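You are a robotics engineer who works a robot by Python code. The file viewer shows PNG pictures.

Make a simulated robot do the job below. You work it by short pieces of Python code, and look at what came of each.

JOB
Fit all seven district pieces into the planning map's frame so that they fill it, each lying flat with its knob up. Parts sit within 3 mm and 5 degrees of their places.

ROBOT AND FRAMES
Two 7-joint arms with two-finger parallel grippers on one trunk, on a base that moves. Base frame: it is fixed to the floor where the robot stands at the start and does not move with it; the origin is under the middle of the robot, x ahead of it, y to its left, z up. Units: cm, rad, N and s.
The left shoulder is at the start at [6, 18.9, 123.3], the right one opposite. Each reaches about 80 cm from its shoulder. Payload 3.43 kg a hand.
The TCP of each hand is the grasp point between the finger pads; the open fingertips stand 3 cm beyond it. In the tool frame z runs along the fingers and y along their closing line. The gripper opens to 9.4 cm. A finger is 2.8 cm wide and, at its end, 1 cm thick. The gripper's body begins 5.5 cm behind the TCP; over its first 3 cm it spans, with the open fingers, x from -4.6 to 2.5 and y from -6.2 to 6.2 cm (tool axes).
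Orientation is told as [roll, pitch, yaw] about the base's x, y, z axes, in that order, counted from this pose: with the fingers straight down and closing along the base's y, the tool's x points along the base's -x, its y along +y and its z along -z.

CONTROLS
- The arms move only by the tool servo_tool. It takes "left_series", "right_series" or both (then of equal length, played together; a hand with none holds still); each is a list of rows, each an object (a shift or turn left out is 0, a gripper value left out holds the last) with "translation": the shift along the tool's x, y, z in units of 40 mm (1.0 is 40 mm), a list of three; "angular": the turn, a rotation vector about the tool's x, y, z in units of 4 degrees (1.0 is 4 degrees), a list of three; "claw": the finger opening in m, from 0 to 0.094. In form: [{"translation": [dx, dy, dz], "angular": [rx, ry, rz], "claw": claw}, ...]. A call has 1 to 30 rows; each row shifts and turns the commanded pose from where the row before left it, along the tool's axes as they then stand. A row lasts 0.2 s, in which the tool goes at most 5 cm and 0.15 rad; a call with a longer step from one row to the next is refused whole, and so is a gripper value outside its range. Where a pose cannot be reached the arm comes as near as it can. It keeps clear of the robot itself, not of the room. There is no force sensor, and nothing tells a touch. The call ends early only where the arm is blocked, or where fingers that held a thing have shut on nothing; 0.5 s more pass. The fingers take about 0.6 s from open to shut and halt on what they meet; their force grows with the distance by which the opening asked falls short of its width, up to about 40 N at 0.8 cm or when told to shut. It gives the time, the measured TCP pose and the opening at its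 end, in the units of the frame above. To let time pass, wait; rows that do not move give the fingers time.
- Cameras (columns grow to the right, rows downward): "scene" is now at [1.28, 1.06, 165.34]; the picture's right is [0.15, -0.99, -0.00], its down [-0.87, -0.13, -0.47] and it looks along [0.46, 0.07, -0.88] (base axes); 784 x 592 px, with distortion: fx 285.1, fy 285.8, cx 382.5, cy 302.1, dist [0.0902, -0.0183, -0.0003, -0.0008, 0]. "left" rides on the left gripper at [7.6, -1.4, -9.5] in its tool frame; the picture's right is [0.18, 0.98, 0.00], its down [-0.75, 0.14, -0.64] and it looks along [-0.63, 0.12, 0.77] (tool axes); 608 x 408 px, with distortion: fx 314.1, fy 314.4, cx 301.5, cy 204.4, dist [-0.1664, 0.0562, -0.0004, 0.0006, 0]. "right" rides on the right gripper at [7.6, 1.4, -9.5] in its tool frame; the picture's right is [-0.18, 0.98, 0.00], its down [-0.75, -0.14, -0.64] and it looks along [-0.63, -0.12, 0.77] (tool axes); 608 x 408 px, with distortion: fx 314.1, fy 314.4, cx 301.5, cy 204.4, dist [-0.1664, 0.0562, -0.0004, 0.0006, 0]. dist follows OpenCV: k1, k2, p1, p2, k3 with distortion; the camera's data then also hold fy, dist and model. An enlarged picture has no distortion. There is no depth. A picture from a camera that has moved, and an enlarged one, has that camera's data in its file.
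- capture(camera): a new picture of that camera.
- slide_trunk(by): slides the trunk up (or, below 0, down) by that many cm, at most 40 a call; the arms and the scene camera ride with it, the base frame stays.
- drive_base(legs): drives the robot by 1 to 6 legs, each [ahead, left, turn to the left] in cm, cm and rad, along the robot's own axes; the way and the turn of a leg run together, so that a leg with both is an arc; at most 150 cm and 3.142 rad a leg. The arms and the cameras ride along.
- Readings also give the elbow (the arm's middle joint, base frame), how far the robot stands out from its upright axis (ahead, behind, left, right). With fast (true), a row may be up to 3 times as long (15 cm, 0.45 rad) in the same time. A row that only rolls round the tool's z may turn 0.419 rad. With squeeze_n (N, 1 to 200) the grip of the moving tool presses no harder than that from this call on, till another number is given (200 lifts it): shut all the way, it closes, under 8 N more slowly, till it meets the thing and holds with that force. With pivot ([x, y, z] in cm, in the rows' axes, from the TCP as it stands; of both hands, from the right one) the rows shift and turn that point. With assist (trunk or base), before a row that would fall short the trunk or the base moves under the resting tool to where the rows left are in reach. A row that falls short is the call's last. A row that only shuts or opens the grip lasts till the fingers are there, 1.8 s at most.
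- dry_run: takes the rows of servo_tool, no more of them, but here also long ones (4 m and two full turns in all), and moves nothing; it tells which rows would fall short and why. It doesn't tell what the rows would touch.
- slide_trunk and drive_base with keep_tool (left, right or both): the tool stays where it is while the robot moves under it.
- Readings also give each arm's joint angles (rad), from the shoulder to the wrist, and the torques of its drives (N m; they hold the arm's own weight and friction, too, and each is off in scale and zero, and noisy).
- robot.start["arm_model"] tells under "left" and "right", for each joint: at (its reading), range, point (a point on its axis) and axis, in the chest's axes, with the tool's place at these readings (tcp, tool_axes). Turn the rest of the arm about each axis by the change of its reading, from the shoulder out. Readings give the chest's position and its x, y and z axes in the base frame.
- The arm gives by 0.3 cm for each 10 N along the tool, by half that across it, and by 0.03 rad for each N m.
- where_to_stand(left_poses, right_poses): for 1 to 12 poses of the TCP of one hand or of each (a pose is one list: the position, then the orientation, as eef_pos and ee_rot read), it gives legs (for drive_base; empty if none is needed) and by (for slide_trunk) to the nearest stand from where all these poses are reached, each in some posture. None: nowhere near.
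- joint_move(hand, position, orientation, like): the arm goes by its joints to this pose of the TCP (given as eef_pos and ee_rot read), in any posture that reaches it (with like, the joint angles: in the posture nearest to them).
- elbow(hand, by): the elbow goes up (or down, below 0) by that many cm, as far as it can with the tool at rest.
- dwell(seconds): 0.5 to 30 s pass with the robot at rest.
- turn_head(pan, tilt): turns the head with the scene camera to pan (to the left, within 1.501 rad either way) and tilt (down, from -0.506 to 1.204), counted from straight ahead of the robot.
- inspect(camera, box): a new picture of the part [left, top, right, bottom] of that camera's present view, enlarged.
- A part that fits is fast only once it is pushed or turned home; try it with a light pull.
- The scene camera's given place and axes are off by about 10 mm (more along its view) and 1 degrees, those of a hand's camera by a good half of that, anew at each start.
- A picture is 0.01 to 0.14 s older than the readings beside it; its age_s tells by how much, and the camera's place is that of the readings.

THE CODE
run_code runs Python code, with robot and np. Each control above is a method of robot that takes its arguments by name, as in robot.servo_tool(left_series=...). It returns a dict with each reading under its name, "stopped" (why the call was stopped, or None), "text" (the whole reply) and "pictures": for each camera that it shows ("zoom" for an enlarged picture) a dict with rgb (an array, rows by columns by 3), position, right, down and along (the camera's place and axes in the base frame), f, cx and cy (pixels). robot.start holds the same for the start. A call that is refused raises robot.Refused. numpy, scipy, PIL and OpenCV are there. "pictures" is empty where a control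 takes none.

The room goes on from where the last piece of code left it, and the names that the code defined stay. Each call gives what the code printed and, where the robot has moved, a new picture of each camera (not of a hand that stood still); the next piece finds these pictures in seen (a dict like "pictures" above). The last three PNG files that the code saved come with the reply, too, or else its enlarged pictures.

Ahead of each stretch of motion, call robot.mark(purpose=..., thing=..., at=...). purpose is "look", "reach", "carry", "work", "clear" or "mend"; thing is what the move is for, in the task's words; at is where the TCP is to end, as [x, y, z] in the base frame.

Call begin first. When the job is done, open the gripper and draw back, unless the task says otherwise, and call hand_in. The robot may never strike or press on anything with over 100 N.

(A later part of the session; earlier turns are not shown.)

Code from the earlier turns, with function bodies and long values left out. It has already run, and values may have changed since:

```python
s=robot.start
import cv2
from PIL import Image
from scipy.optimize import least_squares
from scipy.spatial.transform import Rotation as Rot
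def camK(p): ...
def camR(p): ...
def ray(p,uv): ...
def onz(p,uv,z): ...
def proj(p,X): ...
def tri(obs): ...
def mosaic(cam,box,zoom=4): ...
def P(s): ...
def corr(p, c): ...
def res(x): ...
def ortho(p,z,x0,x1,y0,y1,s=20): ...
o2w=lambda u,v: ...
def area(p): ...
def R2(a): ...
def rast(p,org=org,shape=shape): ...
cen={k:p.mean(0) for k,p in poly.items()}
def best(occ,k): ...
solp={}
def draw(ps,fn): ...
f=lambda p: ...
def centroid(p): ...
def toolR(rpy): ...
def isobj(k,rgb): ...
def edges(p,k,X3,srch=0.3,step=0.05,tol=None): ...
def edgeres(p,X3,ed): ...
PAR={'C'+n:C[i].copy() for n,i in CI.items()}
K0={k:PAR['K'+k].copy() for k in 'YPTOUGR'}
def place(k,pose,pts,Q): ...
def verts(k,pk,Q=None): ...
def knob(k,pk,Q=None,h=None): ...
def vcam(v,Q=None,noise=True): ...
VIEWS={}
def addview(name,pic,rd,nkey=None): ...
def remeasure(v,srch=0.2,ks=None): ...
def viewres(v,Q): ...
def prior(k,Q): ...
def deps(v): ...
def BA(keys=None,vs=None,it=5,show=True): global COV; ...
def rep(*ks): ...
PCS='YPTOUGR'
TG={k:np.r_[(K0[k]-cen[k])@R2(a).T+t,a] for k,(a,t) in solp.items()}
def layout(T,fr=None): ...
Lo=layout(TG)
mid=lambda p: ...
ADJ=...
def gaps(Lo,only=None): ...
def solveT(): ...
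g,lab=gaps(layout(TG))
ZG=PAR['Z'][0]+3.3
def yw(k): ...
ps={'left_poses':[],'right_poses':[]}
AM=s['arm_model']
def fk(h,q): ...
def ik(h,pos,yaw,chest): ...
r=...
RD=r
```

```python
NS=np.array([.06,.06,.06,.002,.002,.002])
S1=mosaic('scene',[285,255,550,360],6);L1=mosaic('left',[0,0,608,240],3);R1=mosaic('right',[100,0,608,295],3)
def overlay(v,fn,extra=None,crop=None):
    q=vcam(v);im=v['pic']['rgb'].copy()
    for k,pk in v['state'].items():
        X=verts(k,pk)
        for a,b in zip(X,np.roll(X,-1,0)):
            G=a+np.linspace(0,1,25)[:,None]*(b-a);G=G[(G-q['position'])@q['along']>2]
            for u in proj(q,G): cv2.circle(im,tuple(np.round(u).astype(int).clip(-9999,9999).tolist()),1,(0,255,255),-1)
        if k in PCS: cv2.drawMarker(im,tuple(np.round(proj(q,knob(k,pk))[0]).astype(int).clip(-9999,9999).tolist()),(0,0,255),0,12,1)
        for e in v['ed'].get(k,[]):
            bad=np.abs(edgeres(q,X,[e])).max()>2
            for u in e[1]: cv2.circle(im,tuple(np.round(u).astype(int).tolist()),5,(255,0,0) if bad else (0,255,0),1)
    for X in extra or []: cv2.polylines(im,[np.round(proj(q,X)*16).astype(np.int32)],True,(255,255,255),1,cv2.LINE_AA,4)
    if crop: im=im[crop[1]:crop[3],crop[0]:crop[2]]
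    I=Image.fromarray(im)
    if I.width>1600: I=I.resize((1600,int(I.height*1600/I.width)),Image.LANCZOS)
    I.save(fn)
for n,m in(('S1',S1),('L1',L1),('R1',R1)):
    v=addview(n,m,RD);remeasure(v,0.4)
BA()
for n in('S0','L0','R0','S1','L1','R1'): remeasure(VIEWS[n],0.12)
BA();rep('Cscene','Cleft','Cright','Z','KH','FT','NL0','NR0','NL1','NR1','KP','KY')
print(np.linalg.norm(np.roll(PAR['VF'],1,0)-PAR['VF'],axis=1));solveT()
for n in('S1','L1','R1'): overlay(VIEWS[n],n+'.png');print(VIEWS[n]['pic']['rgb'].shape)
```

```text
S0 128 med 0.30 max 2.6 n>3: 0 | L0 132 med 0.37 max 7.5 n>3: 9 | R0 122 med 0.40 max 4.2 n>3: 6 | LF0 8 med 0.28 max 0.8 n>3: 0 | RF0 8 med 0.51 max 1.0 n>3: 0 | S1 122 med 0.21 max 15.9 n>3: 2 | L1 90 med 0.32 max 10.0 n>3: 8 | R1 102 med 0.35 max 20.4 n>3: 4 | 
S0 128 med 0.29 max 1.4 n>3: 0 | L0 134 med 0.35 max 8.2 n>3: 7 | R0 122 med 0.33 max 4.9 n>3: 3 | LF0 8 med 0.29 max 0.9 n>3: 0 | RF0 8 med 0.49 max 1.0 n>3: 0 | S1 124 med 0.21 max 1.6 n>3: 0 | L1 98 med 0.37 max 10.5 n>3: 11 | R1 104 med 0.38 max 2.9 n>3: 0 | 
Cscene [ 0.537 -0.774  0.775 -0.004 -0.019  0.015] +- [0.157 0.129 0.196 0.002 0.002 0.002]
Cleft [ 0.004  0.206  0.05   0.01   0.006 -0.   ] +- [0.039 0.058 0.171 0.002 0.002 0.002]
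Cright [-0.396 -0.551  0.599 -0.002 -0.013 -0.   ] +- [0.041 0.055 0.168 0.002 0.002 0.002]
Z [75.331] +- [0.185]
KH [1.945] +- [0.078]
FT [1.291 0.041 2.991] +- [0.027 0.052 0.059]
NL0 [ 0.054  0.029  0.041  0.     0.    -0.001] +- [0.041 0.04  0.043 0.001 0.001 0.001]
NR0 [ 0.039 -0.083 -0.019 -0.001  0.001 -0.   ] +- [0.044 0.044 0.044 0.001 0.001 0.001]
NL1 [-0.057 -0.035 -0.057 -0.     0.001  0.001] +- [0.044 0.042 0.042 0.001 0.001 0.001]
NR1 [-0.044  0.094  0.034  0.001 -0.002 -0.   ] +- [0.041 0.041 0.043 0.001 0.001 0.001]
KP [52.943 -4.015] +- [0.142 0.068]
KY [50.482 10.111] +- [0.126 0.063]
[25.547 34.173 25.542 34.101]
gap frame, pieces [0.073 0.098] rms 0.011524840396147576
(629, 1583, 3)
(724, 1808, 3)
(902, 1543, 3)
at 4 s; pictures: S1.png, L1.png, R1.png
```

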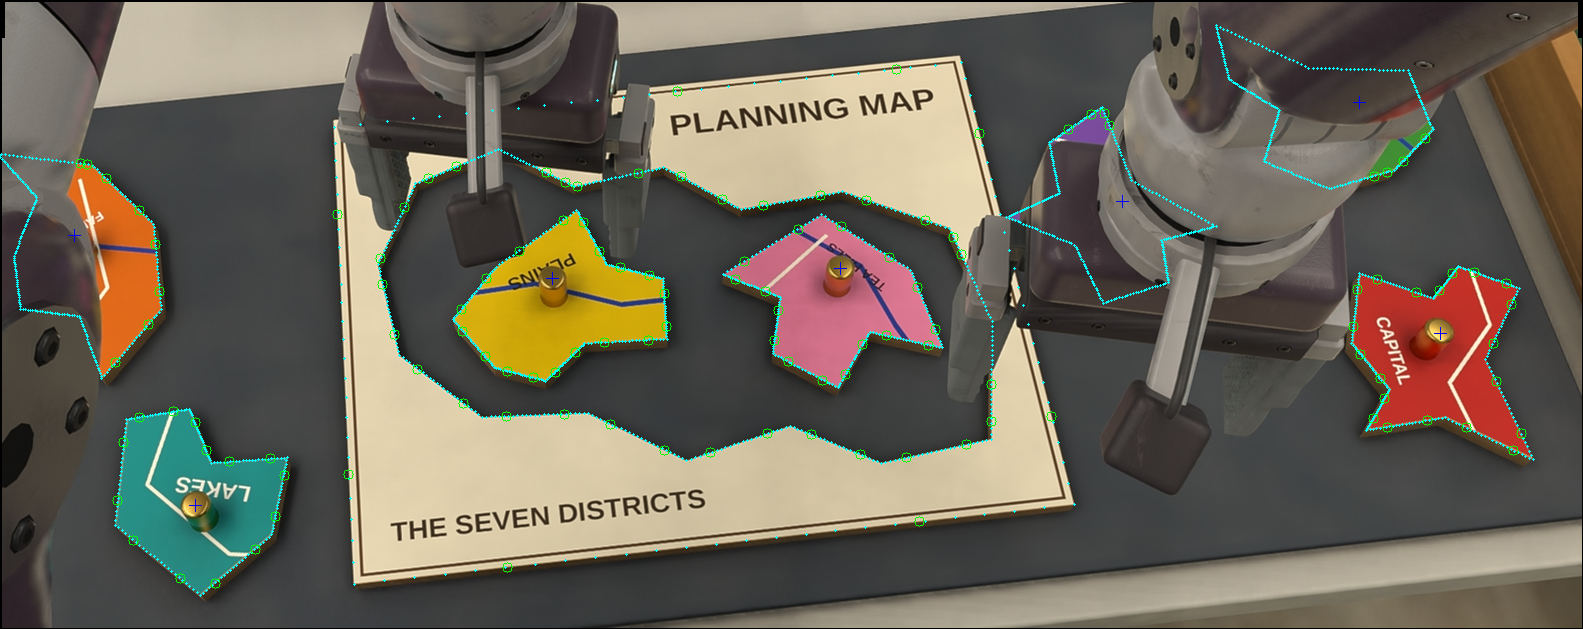

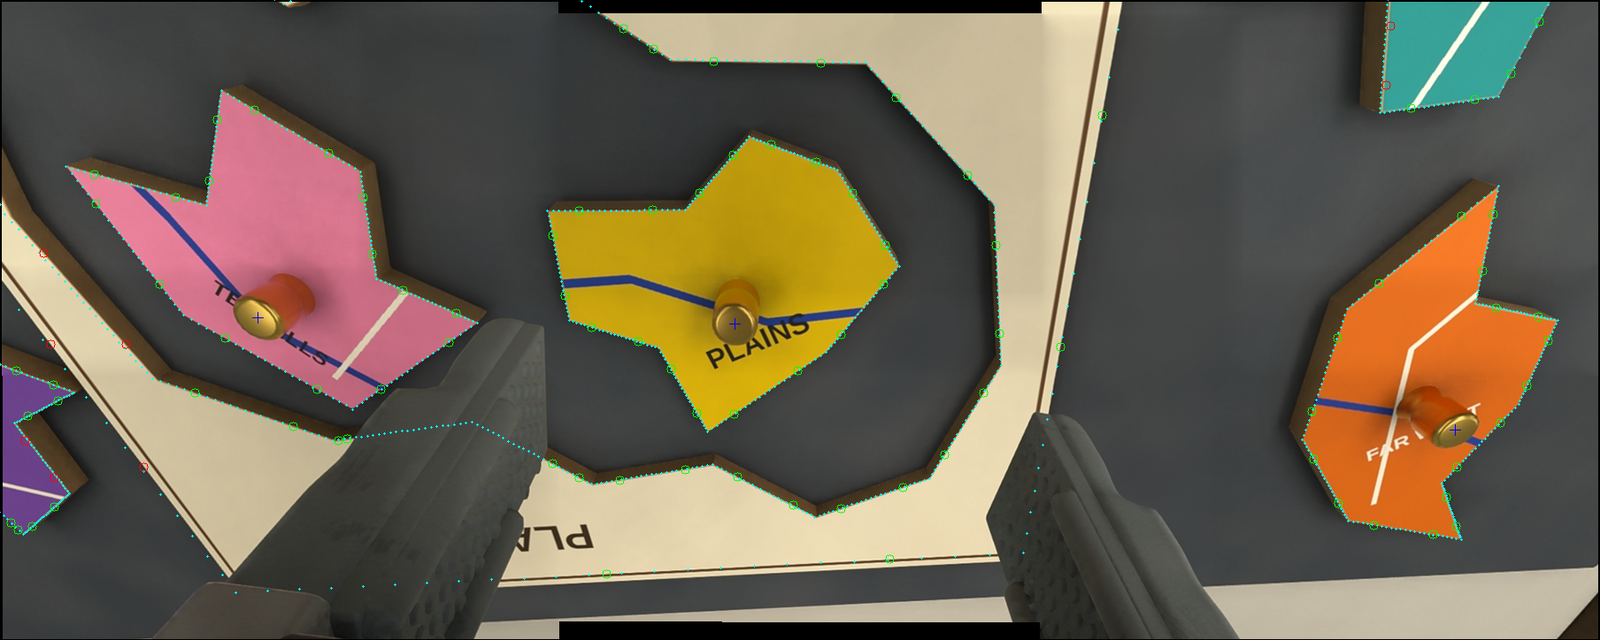

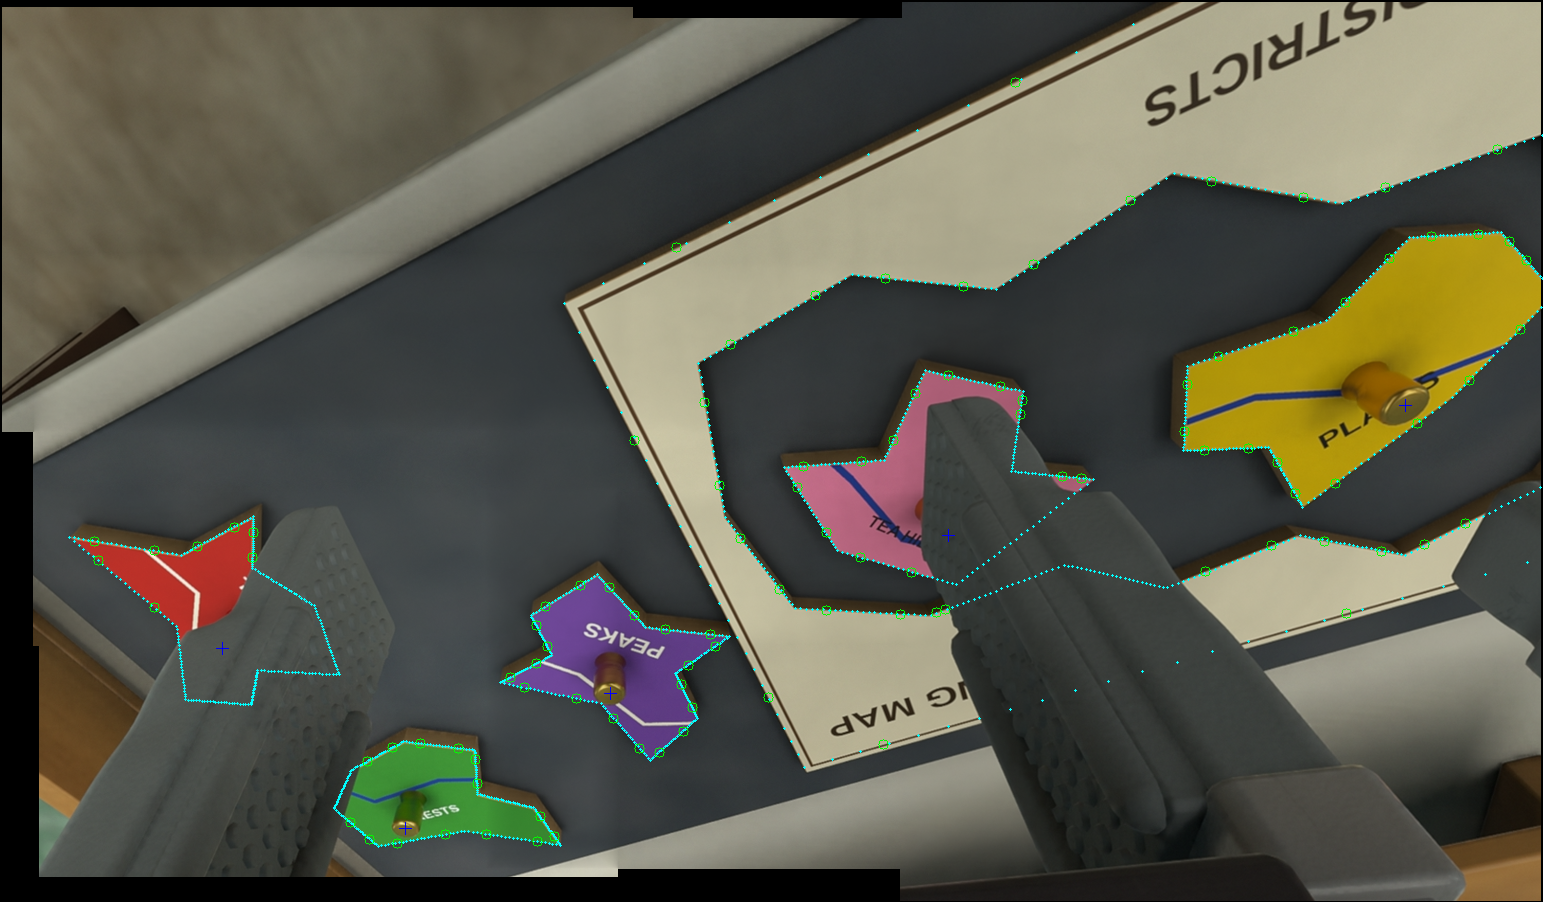

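```python
def bad(n,th=1.2):
    v=VIEWS[n];q=vcam(v)
    for k,ed in v['ed'].items():
        for e in ed:
            r=edgeres(q,verts(k,v['state'][k]),[e])
            if np.abs(r).max()>th: print(n,k,e[0],e[2],r.round(1),e[1].round().ravel())
bad('L0');bad('L1');bad('R0')
f=lambda b:cv2.resize(L1['rgb'][b[1]:b[1]+150,b[0]:b[0]+150],None,fx=4,fy=4,interpolation=cv2.INTER_NEAREST)
Image.fromarray(np.hstack([f((1500,0)),f((0,440)),f((20,260))])).save('k.png')
```

```text
L0 H 14 108 [1.6 1.5] [521. 615. 463. 536.]
L0 H 15 120 [2.2 2.1] [427. 462. 395. 352.]
L0 F 1 119 [-2. -2.] [279. 313. 452. 619.]
L0 G 3 33 [4.1 3.2] [127. 739. 132. 770.]
L1 H 4 99 [1.6 1.6] [806.  69. 927.  71.]
L1 H 14 108 [3.4 3.5] [142. 389.  49. 286.]
L1 F 1 56 [-4.3 -3.9] [ 57. 389. 162. 528.]
L1 P 3 58 [1.6 0.8] [410. 223. 420. 287.]
L1 T 3 47 [-5.3 -5. ] [1571.   29. 1566.   96.]
L1 U 4 56 [2.2 2.3] [ 28. 498.  61. 540.]
R0 F 3 169 [-1.1 -1.7] [1454.  618. 1495.  249.]
R0 T 1 39 [-2.5 -2.1] [1644.  139. 1611.  225.]
at 4 s; pictures: k.png
```

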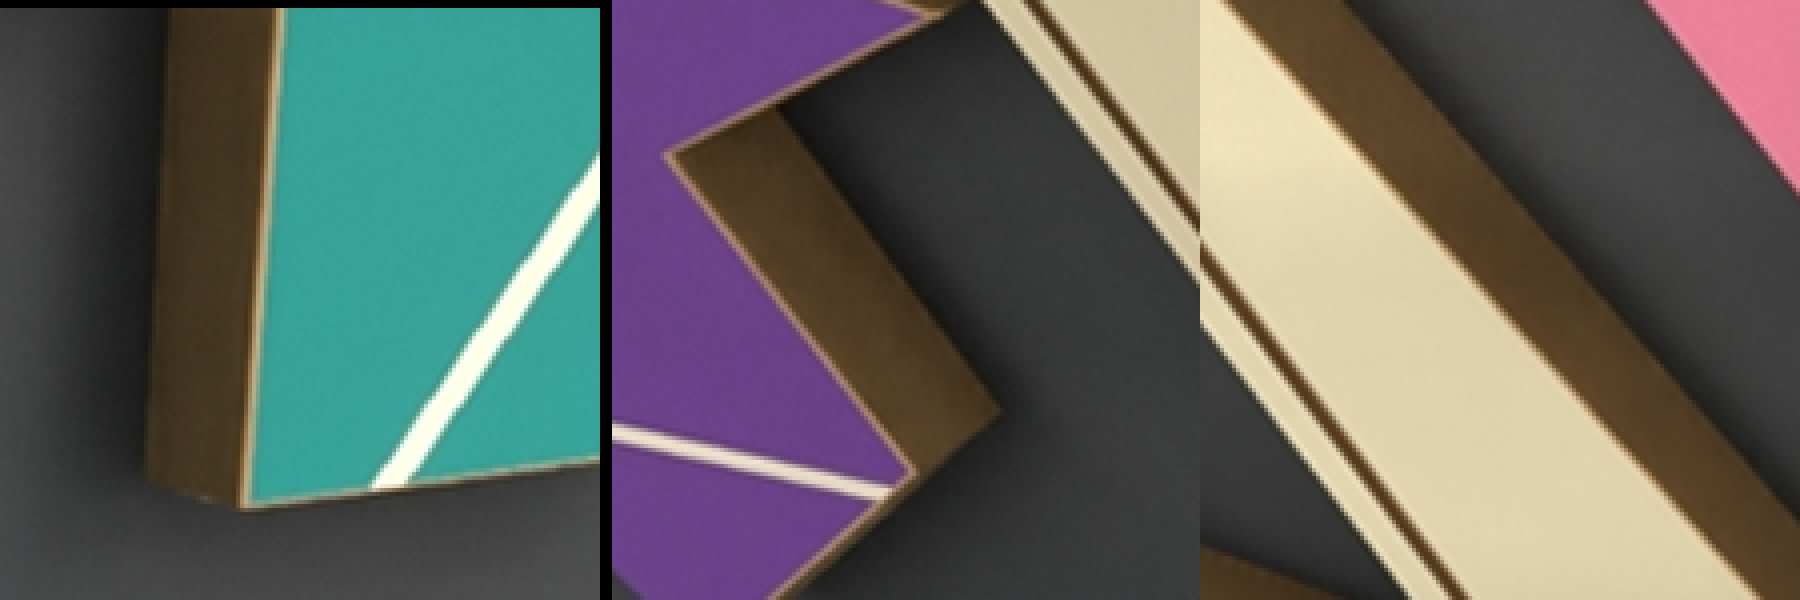

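```python
DN=np.array([50.,-90,40])/110
STRIP=[0.01,0.035]
def edges(p,k,X3,srch=0.3,step=0.05,tol=None,mode=None,raw=False):
    img=p['rgb'];H_,W_=img.shape[:2];out=[]
    sg=np.sign(area(X3[:,:2]))*(-1 if k=='H' else 1)
    imf=img.astype(np.float32);lum=(k in 'HF') or mode=='lum'
    for i in range(len(X3)):
        a,b=X3[i],X3[(i+1)%len(X3)];L=np.linalg.norm(b-a);d=(b-a)/L;n=sg*np.array([d[1],-d[0],0])
        tv=(p['position']-a)@n/(p['position'][2]-a[2])
        ts=np.arange(0.15,L-0.15,step if k!='F' else step*2);ss=np.arange(-srch-0.08,srch+0.12,0.004)
        G=a+ts[:,None,None]*d+ss[None,:,None]*n
        dep=(G-p['position'])@camR(p)[2]
        uv=proj(p,G.reshape(-1,3)).reshape(len(ts),len(ss),2).astype(np.float32)
        ok=(dep>2).all(1)&(uv[...,0]>2).all(1)&(uv[...,0]<W_-3).all(1)&(uv[...,1]>2).all(1)&(uv[...,1]<H_-3).all(1)
        if ok.sum()<8: continue
        pr=cv2.remap(imf,uv[...,0],uv[...,1],cv2.INTER_LINEAR)
        ins=isobj(k,pr.reshape(-1,3)).reshape(len(ts),len(ss))
        T=[];Sv=[]
        for j in np.where(ok)[0]:
            if not ins[j,:10].all() or ins[j].all() or (pr[j].max(1)<1).any(): continue
            e=np.argmin(ins[j]);pp=np.linalg.norm(uv[j,-1]-uv[j,0])/len(ss);w=int(max(3.5/pp,8))
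            c0=np.median(pr[j,max(0,e-2*w):max(3,e-w)],0)
            lo,hi=max(0,e-w),min(len(ss),e+w+(int(max(0,tv)*.04/.004) if lum else 0))
            if lum:
                v=pr[j,lo:hi,0];vm=np.percentile(v,12)
                if vm>0.62*c0[0]: continue
                th=(c0[0]+vm)/2
            else:
                v=pr[j,lo:hi]@DN/(c0@DN);th=0.5
                if v.min()>0.35: continue
            m=np.argmax(v<th)
            if m==0: continue
            T.append(ts[j]);Sv.append(ss[lo+m-1]+0.004*(v[m-1]-th)/(v[m-1]-v[m]))
        T=np.array(T);Sv=np.array(Sv)
        if len(T)<12: continue
        if k in 'HF': Sv=Sv-max(0,STRIP[0]+STRIP[1]*tv)
        px=np.median(dep[ok])/p['f'];tl=tol or max(0.008,0.7*px)
        rs=np.random.RandomState(0);bi=None;bs=0
        for _ in range(120):
            u,v=rs.choice(len(T),2,replace=False)
            sl=(Sv[u]-Sv[v])/(T[u]-T[v])
            if abs(sl)>0.02+srch*0.25: continue
            I=np.abs(Sv-Sv[u]-sl*(T-T[u]))<tl
            if I.sum()>bs: bs,bi=I.sum(),I
        if bs<12: continue
        co=np.polyfit(T[bi],Sv[bi],1);bi=np.abs(Sv-np.polyval(co,T))<tl*1.3
        if bi.sum()<12: continue
        co=np.polyfit(T[bi],Sv[bi],1)
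        if abs(co[0])>0.03+srch*0.25: continue
        tt=T[bi].mean()+T[bi].std()*np.array([-1,1])
        if raw: out.append((i,np.polyval(co,L/2),tv));continue
        out.append((i,proj(p,a+tt[:,None]*d+np.polyval(co,tt)[:,None]*n),int(bi.sum())))
    return out
D=[]
for n in('L0','L1','R1'):
    q=vcam(VIEWS[n])
    for k in 'YPO':
        A={e[0]:e for e in edges(q,k,verts(k,None),.12,raw=True)}
        D+=[(e[2],e[1]-A[e[0]][1]) for e in edges(q,k,verts(k,None),.12,mode='lum',raw=True) if e[0] in A]
D=np.array(sorted(D));print(D.T);co=np.polyfit(*D[D[:,0]>-.2].T,1);print(co);STRIP=[co[1],co[0]]
VIEWS['S1']['kn']=P('R 1438 331;T 195 505;Y 552 278;P 840 267');VIEWS['R1']['kn']=P('U 610 693;G 405 829;Y 1406 405')
VIEWS['L1']['kn']={k:u*1808/1600 for k,u in P('P 257 318;Y 735 324;O 1455 430').items()}
for n in('S0','L0','R0','S1','L1','R1'): remeasure(VIEWS[n],0.12)
BA();rep('Cscene','Cleft','Cright','Z','KH','FT','NL0','NR0','NL1','NR1','KP','KY')
print(np.linalg.norm(np.roll(PAR['VF'],1,0)-PAR['VF'],axis=1));solveT();bad('L1');bad('L0');bad('R1')
```

```text
[[-1.228 -1.138 -1.136 -0.987 -0.933 -0.867 -0.818 -0.748 -0.719 -0.643 -0.586 -0.583 -0.581 -0.58  -0.548 -0.498 -0.491 -0.441 -0.417 -0.406 -0.384
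  -0.381 -0.362 -0.351 -0.326 -0.323 -0.316 -0.282 -0.273 -0.257 -0.228 -0.15  -0.127 -0.09  -0.05   0.085  0.095  0.18   0.19   0.207  0.208  0.217
   0.246  0.267  0.325  0.349  0.38   0.387  0.393  0.427  0.451  0.47   0.484  0.486  0.491  0.52   0.557  0.565  0.582  0.59   0.63   0.661  0.683
   0.72   0.874  0.916]
 [-0.023  0.018  0.015 -0.016 -0.     0.008 -0.009  0.004  0.006 -0.014 -0.01   0.026  0.02   0.025  0.016  0.026  0.015  0.011  0.018  0.008  0.032
   0.03   0.03   0.028  0.036  0.034  0.029  0.033 -0.018  0.034  0.024  0.03  -0.004 -0.002  0.046  0.037  0.034  0.032  0.041  0.04   0.042  0.032
   0.047  0.037  0.042  0.034  0.05  -0.02   0.048  0.045  0.04   0.028  0.025  0.031  0.04   0.044  0.037  0.038  0.04   0.044  0.039  0.053  0.039
  -0.022  0.046  0.061]]
[0.017 0.028]
S0 128 med 0.23 max 1.4 n>3: 0 | L0 138 med 0.35 max 5.4 n>3: 7 | R0 124 med 0.30 max 3.5 n>3: 3 | LF0 8 med 0.34 max 0.8 n>3: 0 | RF0 8 med 0.43 max 1.0 n>3: 0 | S1 132 med 0.21 max 1.6 n>3: 0 | L1 102 med 0.27 max 7.8 n>3: 6 | R1 110 med 0.29 max 2.8 n>3: 0 | 
Cscene [ 0.643 -0.593  0.771 -0.001 -0.02   0.016] +- [0.155 0.128 0.196 0.002 0.002 0.002]
Cleft [ 0.005  0.19   0.033  0.009  0.006 -0.   ] +- [0.039 0.057 0.171 0.002 0.002 0.002]
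Cright [-0.412 -0.577  0.602 -0.003 -0.012  0.   ] +- [0.04  0.055 0.168 0.002 0.002 0.002]
Z [75.383] +- [0.184]
KH [1.939] +- [0.039]
FT [1.292 0.041 2.99 ] +- [0.027 0.052 0.059]
NL0 [ 0.053  0.025  0.041  0.     0.    -0.001] +- [0.041 0.04  0.043 0.001 0.001 0.001]
NR0 [ 0.021 -0.094 -0.035 -0.001  0.001 -0.   ] +- [0.044 0.044 0.044 0.001 0.001 0.001]
NL1 [-0.042 -0.026 -0.044 -0.     0.     0.001] +- [0.044 0.042 0.042 0.001 0.001 0.001]
NR1 [-0.039  0.1    0.038  0.001 -0.002 -0.   ] +- [0.041 0.041 0.043 0.001 0.001 0.001]
KP [52.973 -4.006] +- [0.122 0.056]
KY [50.496 10.128] +- [0.116 0.056]
[25.523 34.1   25.51  34.044]
gap frame, pieces [0.135 0.156] rms 0.013408662879783722
L1 H 4 99 [2.  1.9] [807.  68. 927.  70.]
L1 H 14 107 [3.1 3. ] [141. 390.  49. 288.]
L1 F 1 91 [-3.9 -3.2] [ 61. 394. 179. 550.]
L0 H 0 105 [1.2 1.3] [415. 293. 509. 274.]
L0 H 2 102 [1.3 1.4] [748. 331. 836. 301.]
L0 H 14 107 [1.6 1.3] [520. 616. 463. 537.]
L0 H 15 121 [2.4 2.4] [426. 463. 393. 352.]
L0 F 0 339 [-1.1 -1.3] [1165.   92.  453.  147.]
L0 F 1 179 [-2.3 -2. ] [280. 314. 453. 620.]
L0 O 2 17 [-2.7 -2.5] [1693.  745. 1698.  752.]
R1 H 8 47 [1.4 1.2] [1464.  524. 1424.  545.]
R1 H 10 83 [1.3 1.3] [1271.  546. 1205.  572.]
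at 4 s; pictures: none, as the robot has not moved
```

```python
PAR['DF']=np.array([0.])
def verts(k,pk,Q=None):
    Q=Q or PAR;V=Q['V'+k];return place(k,None if pk is None else (Q[pk] if isinstance(pk,str) else pk),np.c_[V,np.zeros(len(V))+(Q['DF'][0] if k in 'HF' else 0)],Q)
_deps=deps
def deps(v): return _deps(v)|({'DF'} if v['ed'].get('H') or v['ed'].get('F') else set())
BA()
for n in('S0','L0','R0','S1','L1','R1'): remeasure(VIEWS[n],0.12)
BA();rep('DF','Cscene','Cleft','Cright','Z','KH','FT','NL0','NR0','NL1','NR1','KP','KY')
print(np.linalg.norm(np.roll(PAR['VF'],1,0)-PAR['VF'],axis=1))
Lo=layout(TG);ADJ=[]
for a in Lo:
    for b in Lo:
        if a<b:
            D=np.linalg.norm(mid(Lo[a])[:,None]-mid(Lo[b])[None],axis=2)
            ADJ+=[(a,i,b,j) for i,j in zip(*np.where(D<0.9))]
print(len(ADJ));solveT();bad('L1');bad('L0');bad('R1')
g,lab=gaps(layout(TG));print('; '.join(f'{l} {a*10:.1f} {b*10:.1f}' for l,(a,b) in zip(lab,g)))
for k in PCS: print(k,PAR['K'+k],knob(k,TG[k]),np.degrees(TG[k][2]).round(1))
```

```text
S0 128 med 0.15 max 0.8 n>3: 0 | L0 138 med 0.11 max 5.7 n>3: 2 | R0 124 med 0.10 max 0.5 n>3: 0 | LF0 8 med 0.28 max 0.8 n>3: 0 | RF0 8 med 0.50 max 1.0 n>3: 0 | S1 132 med 0.10 max 0.6 n>3: 0 | L1 102 med 0.13 max 0.6 n>3: 0 | R1 110 med 0.10 max 0.6 n>3: 0 | 
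S0 128 med 0.15 max 0.8 n>3: 0 | L0 138 med 0.10 max 6.2 n>3: 2 | R0 124 med 0.10 max 0.5 n>3: 0 | LF0 8 med 0.29 max 0.8 n>3: 0 | RF0 8 med 0.50 max 1.0 n>3: 0 | S1 132 med 0.11 max 0.6 n>3: 0 | L1 102 med 0.13 max 0.6 n>3: 0 | R1 112 med 0.09 max 0.6 n>3: 0 | 
DF [-0.2] +- [0.01]
Cscene [ 0.549 -0.165  0.712  0.004 -0.019  0.015] +- [0.151 0.126 0.195 0.002 0.002 0.002]
Cleft [-0.003  0.153  0.026  0.006  0.007 -0.001] +- [0.039 0.057 0.171 0.002 0.002 0.002]
Cright [-0.401 -0.594  0.598 -0.005 -0.013 -0.   ] +- [0.04  0.055 0.168 0.002 0.002 0.002]
Z [75.391] +- [0.184]
KH [1.921] +- [0.039]
FT [1.293 0.041 2.987] +- [0.027 0.052 0.059]
NL0 [ 0.017  0.03   0.024  0.    -0.    -0.001] +- [0.041 0.04  0.043 0.001 0.001 0.001]
NR0 [ 0.009 -0.066 -0.043 -0.001  0.001 -0.   ] +- [0.043 0.043 0.044 0.001 0.001 0.001]
NL1 [-0.014 -0.037 -0.031 -0.     0.001  0.001] +- [0.043 0.042 0.042 0.001 0.001 0.001]
NR1 [-0.016  0.079  0.052  0.001 -0.001 -0.   ] +- [0.041 0.041 0.043 0.001 0.001 0.001]
KP [53.033 -4.018] +- [0.123 0.055]
KY [50.544 10.13 ] +- [0.116 0.056]
[25.69  34.208 25.686 34.228]
39
gap frame, pieces [0.165 0.168] rms 0.013076940565164504
L0 O 2 21 [-3.1 -2.8] [1692.  743. 1699.  752.]
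H5-O3 1.4 1.4; H6-O2 1.8 1.8; H7-O1 1.3 1.3; H8-O0 1.7 1.7; H9-U6 1.6 1.6; H10-U7 1.8 1.7; H0-P6 1.7 1.8; H1-P7 1.6 1.7; H15-P5 1.4 1.5; H13-T6 1.6 1.6; H14-T5 2.0 2.1; H11-R6 1.5 1.5; H12-R5 2.0 2.0; H2-Y5 1.7 1.6; O6-U3 1.7 1.7; O7-U4 1.6 1.6; O8-U5 1.7 1.5; G6-H3 1.8 1.9; G7-H4 1.6 1.6; G0-O5 1.7 1.7; G8-O4 1.6 1.6; G1-U2 1.8 1.8; G2-U1 1.7 1.6; G3-Y8 1.6 1.6; G4-Y7 1.7 1.7; G5-Y6 1.7 1.7; P2-T2 1.6 1.7; P3-T3 1.8 1.8; P4-T4 1.7 1.6; P0-Y4 1.7 1.6; P1-Y3 1.7 1.7; R7-U8 1.6 1.7; R8-U9 1.6 1.7; R9-U0 1.7 1.6; R3-T1 1.7 1.7; R4-T0 1.8 1.8; R0-Y0 1.6 1.6; R1-Y1 1.7 1.7; R2-Y2 1.8 1.7
Y [50.544 10.13 ] [47.483  0.218 77.312] 160.4
P [53.033 -4.018] [47.628 -8.139 77.312] 229.9
T [36.413 24.779] [55.286 -5.6   77.312] 195.0
O [49.711 34.581] [51.581 15.539 77.312] 149.4
U [ 58.766 -17.748] [54.713  8.806 77.312] 49.0
G [ 66.403 -29.859] [47.725  9.436 77.312] 184.7
R [ 53.333 -32.843] [53.916  1.366 77.312] 90.0
at 4 s; pictures: none, as the robot has not moved
```

```python
from scipy.spatial.transform import Slerp
VIEWS['L0']['ed']['O']=[e for e in VIEWS['L0']['ed']['O'] if e[0]!=2]
def estpose(v):
    n=PAR[v['n']];return v['tcp']+n[:3],Rot.from_rotvec(n[3:]).as_matrix()@v['Rt']
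CUR={'left':estpose(VIEWS['L1']),'right':estpose(VIEWS['R1'])}
def yawof(R): return Rot.from_matrix(R@np.diag([-1.,1,-1])).as_euler('xyz')
def rounded(W,rad):
    W=[np.array(w,float) for w in W];pts=[W[0]]
    for a,b,c in zip(W,W[1:],W[2:]):
        la,lc=np.linalg.norm(b-a),np.linalg.norm(c-b)
        p=b+(a-b)/la*min(rad,la*.5);q=b+(c-b)/lc*min(rad,lc*.5)
        pts+=[(1-t)**2*p+2*t*(1-t)*b+t*t*q for t in np.linspace(0,1,15)]
    pts=np.array(pts+[W[-1]]);sl=np.r_[0,np.cumsum(np.linalg.norm(np.diff(pts,axis=0),axis=1))]
    u=np.linspace(0,sl[-1],400);return np.stack([np.interp(u,sl,pts[:,i]) for i in range(3)],1),u
sm=lambda t:(lambda t:t*t*(3-2*t))(np.clip(t,0,1))
def plan(h,W,rpy=None,claw=None,n=None,rad=4,turn=(0,0),v=3.5,w=0.135,slow=(0,0),clawat=(0,.7)):
    """turn: cm of path at start/end without turning; slow: cm at start/end at a third of the pace"""
    p0,R0_=CUR[h];e0=yawof(R0_);e1=e0.copy() if rpy is None else np.array(rpy,float)
    pts,u=rounded([p0]+list(W),rad);L=max(u[-1],1e-9)
    f=np.clip((u-turn[0])/max(L-turn[0]-turn[1],1e-9),0,1);f=.85*f+.15*sm(f) if any(turn) else f
    E=e0+f[:,None]*(e1-e0)
    vv=np.where((u[1:]<slow[0])|(u[1:]>L-slow[1]),v/2,v)
    dt=np.maximum(np.diff(u)/vv,np.linalg.norm(np.diff(E,axis=0),axis=1)/w)+1e-12;T=np.r_[0,np.cumsum(dt)]
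    n=n or min(30,max(3,int(np.ceil(T[-1]+3))))
    ramp=max(0.01,min(n/2,n-T[-1],4));g=np.linspace(0,n,n*20+1);sp=np.clip(np.minimum(g,n-g)/ramp,0,1);cs=np.r_[0,np.cumsum((sp[1:]+sp[:-1])/2)];tt=cs[::20]/cs[-1]*T[-1]
    Pp=np.stack([np.interp(tt,T,pts[:,i]) for i in range(3)],1);Ee=np.stack([np.interp(tt,T,E[:,i]) for i in range(3)],1)
    rows=[];o0=RD[h+'_opening']
    for i in range(n):
        Ra,Rb=toolR(Ee[i]),toolR(Ee[i+1])
        row=dict(translation=(Ra.T@(Pp[i+1]-Pp[i])/4).tolist(),angular=(np.degrees(Rot.from_matrix(Ra.T@Rb).as_rotvec())/4).tolist())
        if claw is not None and (i+1)/n>clawat[0]: row['claw']=float(claw)/100
        rows.append(row)
    return rows
LOG=[]
def go(left=None,right=None,dry=True,**kw):
    global RD
    a={}
    if left: a['left_series']=left
    if right: a['right_series']=right
    r=robot.servo_tool(**a,**kw);RD=r
    for h,rows in(('left',left),('right',right)):
        if not rows: continue
        p,R=CUR[h]
        for w in rows:
            p=p+R@np.array(w.get('translation',[0,0,0]))*4;R=R@Rot.from_rotvec(np.radians(4*np.array(w.get('angular',[0,0,0.])))).as_matrix()
        CUR[h]=(p,R);LOG.append((h,p,yawof(R),r[h+'_eef_pos'],r[h+'_ee_rot']))
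        print(h,len(rows),'aim',p,yawof(R),'got',r[h+'_eef_pos'],r[h+'_ee_rot'],'open',r[h+'_opening'],'t',r['t'],'chest z',r['chest position'][2])
    if r['stopped']: print('STOPPED',r['stopped']);raise RuntimeError(r['text'])
    return r
def dry(left=None,right=None):
    a={}
    if left: a['left_series']=left
    if right: a['right_series']=right
    print(robot.dry_run(**a)['text'])
Z=lambda:PAR['Z'][0]
kp=knob('P',None)
rows=plan('right',[[kp[0],kp[1],Z()+11],[kp[0],kp[1],Z()+6.3]],[0,0,np.radians(75)],claw=3.4,turn=(0,2))
dry(right=rows)
robot.mark(purpose='reach',thing='pink district piece (Tea Hills)',at=[kp[0],kp[1],Z()+3.35])
go(right=rows);
```

```text
every row is in reach
right 14 aim [53.033 -4.018 81.691] [0.    0.    1.309] got [53.02, -4.03, 81.52] [0.0, 0.001, 1.313] open 3.36 t 7.7 chest z 111.34
at 8 s; pictures: scene, right
```

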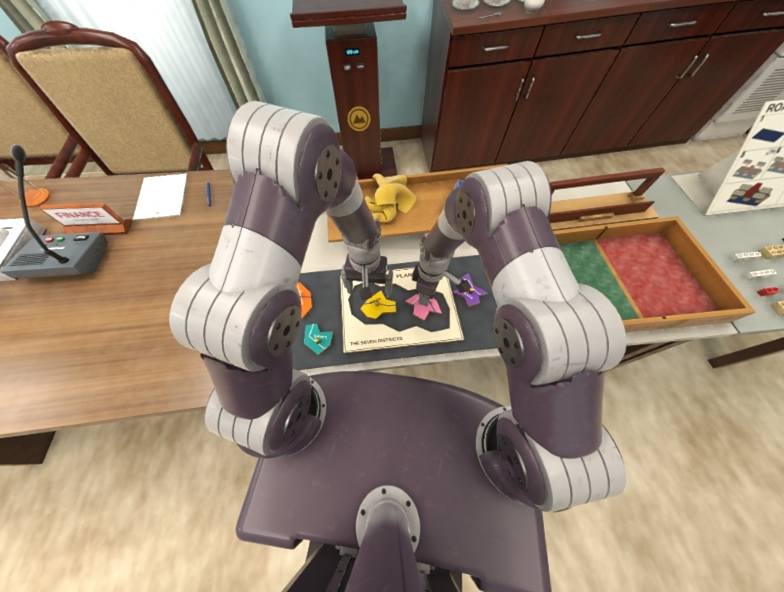

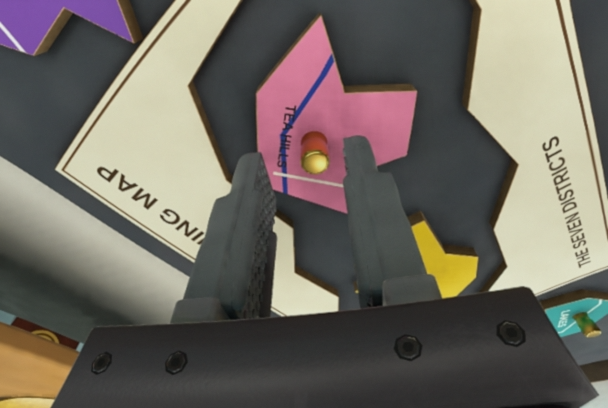

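```python
def look(name,cam,box=None,zoom=None,srch=0.35):
    box=box or ([290,255,480,360] if cam=='scene' else [0,0,608,310]);zoom=zoom or (6 if cam=='scene' else 2.3)
    v=addview(name,mosaic(cam,box,zoom),RD);remeasure(v,srch);return v
def refit(ns,keys=(),sr=0.1):
    ks=[VIEWS[n]['n'] for n in ns]+list(keys)
    BA(ks,ns,show=False)
    for n in ns: remeasure(VIEWS[n],sr)
    BA(ks,ns)
look('R2','right');look('S2','scene');look('L2','left',[0,0,330,240],3);VIEWS['L2']['n']='NL1'
refit(['R2','S2','L2']);BA()
rep('Cscene','Cleft','Cright','Z','NR2','KP')
def tips(v,op=None):
    p,R=estpose(v);F=PAR['FT'];return [np.array([[sx*F[0],sy*(v['op']/2+F[1]+t),F[2]] for sx,t in((1,0),(-1,0),(-1,.9),(1,.9))])@R.T+p for sy in(1,-1)]
for n in('R2','S2','L2'): overlay(VIEWS[n],n+'.png',tips(VIEWS['R2']))
print(estpose(VIEWS['R2'])[0],VIEWS['R2']['pic']['rgb'].shape)
```

```text
R2 66 med 0.21 max 1.3 n>3: 0 | S2 112 med 0.13 max 0.6 n>3: 0 | L2 56 med 0.13 max 1.0 n>3: 0 | 
S0 128 med 0.20 max 1.0 n>3: 0 | L0 136 med 0.21 max 1.1 n>3: 0 | R0 124 med 0.12 max 1.1 n>3: 0 | LF0 8 med 0.42 max 1.3 n>3: 0 | RF0 8 med 0.79 max 1.7 n>3: 0 | S1 132 med 0.13 max 0.9 n>3: 0 | L1 102 med 4.07 max 28.7 n>3: 55 | R1 112 med 0.13 max 0.8 n>3: 0 | R2 66 med 0.18 max 0.8 n>3: 0 | S2 112 med 0.15 max 0.7 n>3: 0 | L2 56 med 1.83 max 7.1 n>3: 8 | 
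Cscene [ 0.67  -0.21   0.747  0.004 -0.021  0.016] +- [0.129 0.107 0.168 0.002 0.002 0.002]
Cleft [ 0.041  0.174 -0.282  0.004  0.006 -0.001] +- [0.039 0.055 0.111 0.002 0.002 0.002]
Cright [-0.355 -0.585  0.284 -0.005 -0.013  0.001] +- [0.04  0.052 0.112 0.001 0.002 0.002]
Z [75.951] +- [0.114]
NR2 [-0.133 -0.143 -0.133 -0.001  0.    -0.001] +- [0.044 0.049 0.041 0.001 0.001 0.001]
KP [52.844 -3.892] +- [0.072 0.057]
[52.887 -4.173 81.387] (722, 1408, 3)
at 8 s; pictures: R2.png, S2.png, L2.png
```

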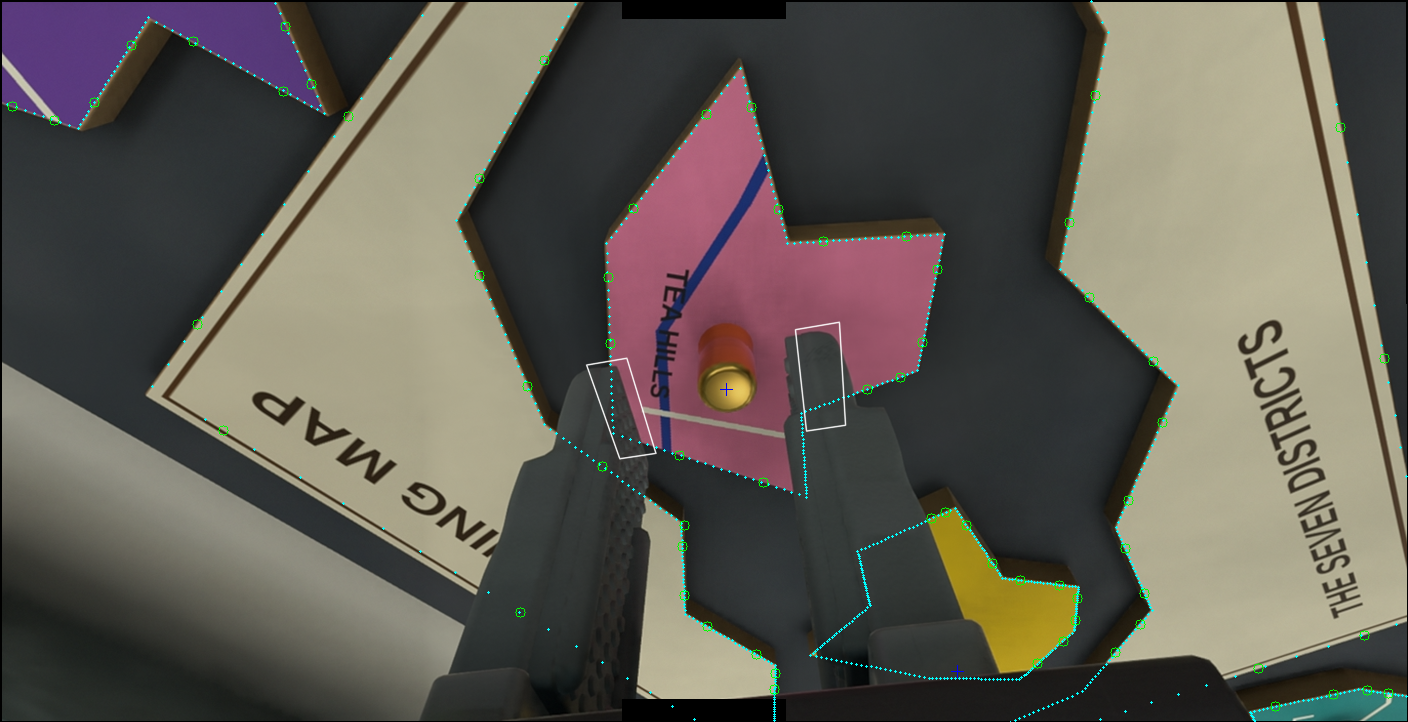

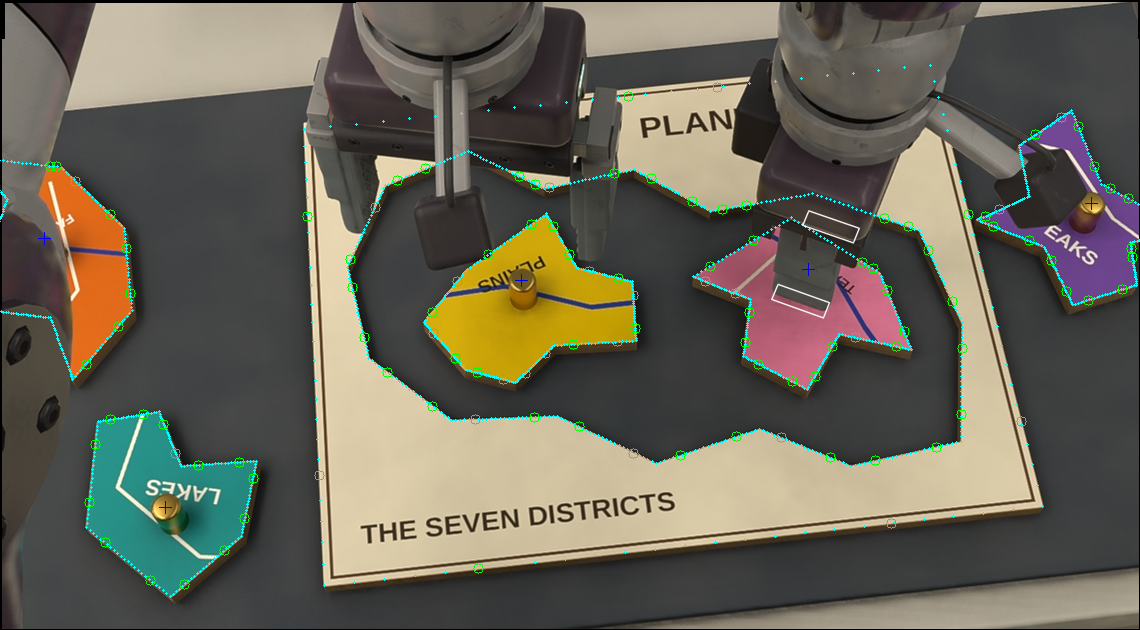

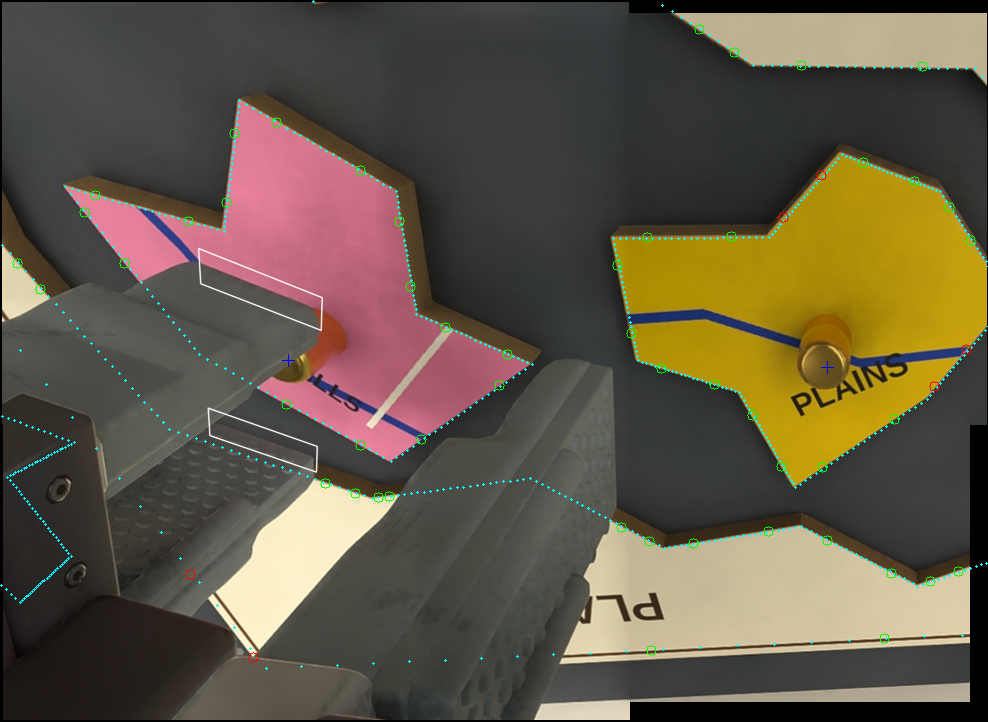

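```python
VIEWS['L2']['n']='NL2'
VIEWS['R2']['ft']=[((617,366),1,-1),((785,337),1,1)]
BA(it=8)
rep('Cscene','Cleft','Cright','Z','FT','NR0','NR1','NR2','NL0','NL1','NL2','NS0','NS1','NS2','KP')
print(np.linalg.norm(np.roll(PAR['VF'],1,0)-PAR['VF'],axis=1))
for n in('R2','L2'): overlay(VIEWS[n],n+'.png',tips(VIEWS['R2']))
overlay(VIEWS['RF0'],'RF.png',tips(VIEWS['RF0']))
print(estpose(VIEWS['R2'])[0])
for n in('R0','R1','R2','L0','L1','L2'):
    v=VIEWS[n];print(n,v['Rt'].T@(v['pic']['position']-v['tcp']),v['Rt'].T@v['pic']['along'],v['Rt'].T@v['pic']['right'],v['tcp'])
```

```text
S0 128 med 0.16 max 0.9 n>3: 0 | L0 136 med 0.10 max 0.7 n>3: 0 | R0 124 med 0.11 max 0.7 n>3: 0 | LF0 8 med 0.19 max 2.0 n>3: 0 | RF0 8 med 1.51 max 3.7 n>3: 2 | S1 132 med 0.11 max 0.6 n>3: 0 | L1 102 med 0.15 max 0.7 n>3: 0 | R1 112 med 0.12 max 0.6 n>3: 0 | R2 70 med 0.19 max 2.7 n>3: 0 | S2 112 med 0.12 max 0.5 n>3: 0 | L2 56 med 0.11 max 1.0 n>3: 0 | 
Cscene [ 0.44  -0.129  0.848  0.004 -0.019  0.017] +- [0.127 0.102 0.163 0.002 0.002 0.002]
Cleft [ 0.048  0.216 -0.281  0.006  0.006  0.001] +- [0.037 0.053 0.106 0.001 0.002 0.002]
Cright [-0.253 -0.641  0.262 -0.005 -0.015  0.002] +- [0.041 0.052 0.11  0.001 0.002 0.002]
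Z [75.933] +- [0.112]
FT [1.3   0.101 2.992] +- [0.025 0.033 0.059]
NR0 [ 0.086 -0.045 -0.049 -0.001  0.     0.   ] +- [0.041 0.042 0.041 0.001 0.001 0.001]
NR1 [-0.004  0.079  0.144  0.001 -0.002  0.001] +- [0.037 0.039 0.035 0.001 0.001 0.001]
NR2 [-0.086 -0.103 -0.136 -0.001  0.001 -0.001] +- [0.043 0.048 0.041 0.001 0.001 0.001]
NL0 [ 0.032  0.007  0.013 -0.    -0.001 -0.001] +- [0.036 0.034 0.037 0.001 0.001 0.001]
NL1 [-0.062 -0.08   0.055 -0.     0.001  0.001] +- [0.034 0.033 0.034 0.001 0.001 0.001]
NL2 [ 0.031  0.147 -0.026  0.001  0.001  0.   ] +- [0.034 0.033 0.035 0.001 0.001 0.001]
NS0 [ 0.     0.011 -0.001  0.     0.     0.   ] +- [0.051 0.053 0.045 0.001 0.001 0.001]
NS1 [-0.007 -0.003 -0.004  0.    -0.    -0.   ] +- [0.049 0.051 0.042 0.001 0.001 0.001]
NS2 [ 0.01  -0.012  0.003  0.    -0.    -0.   ] +- [0.05  0.053 0.043 0.001 0.001 0.001]
KP [52.701 -3.945] +- [0.07 0.05]
[25.49  33.937 25.497 33.956]
[52.934 -4.133 81.384]
R0 [ 7.68   1.752 -9.555] [-0.633 -0.117  0.765] [-0.183  0.983 -0.001] [ 32.4  -13.47 105.7 ]
R1 [ 7.539  1.442 -9.336] [-0.632 -0.119  0.766] [-0.183  0.983  0.001] [ 41.47 -13.37  93.92]
R2 [ 7.485  1.483 -9.623] [-0.631 -0.118  0.766] [-0.183  0.983  0.   ] [53.02 -4.03 81.52]
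L0 [ 7.63  -1.353 -9.517] [-0.631  0.117  0.767] [0.184 0.983 0.002] [ 39.74  11.53 100.71]
L1 [ 7.54  -1.384 -9.448] [-0.632  0.115  0.766] [0.182 0.983 0.002] [48.75 11.56 88.93]
L2 [ 7.57  -1.584 -9.408] [-0.631  0.114  0.767] [0.182 0.983 0.004] [48.78 11.66 88.88]
at 8 s; pictures: R2.png, L2.png, RF.png
```

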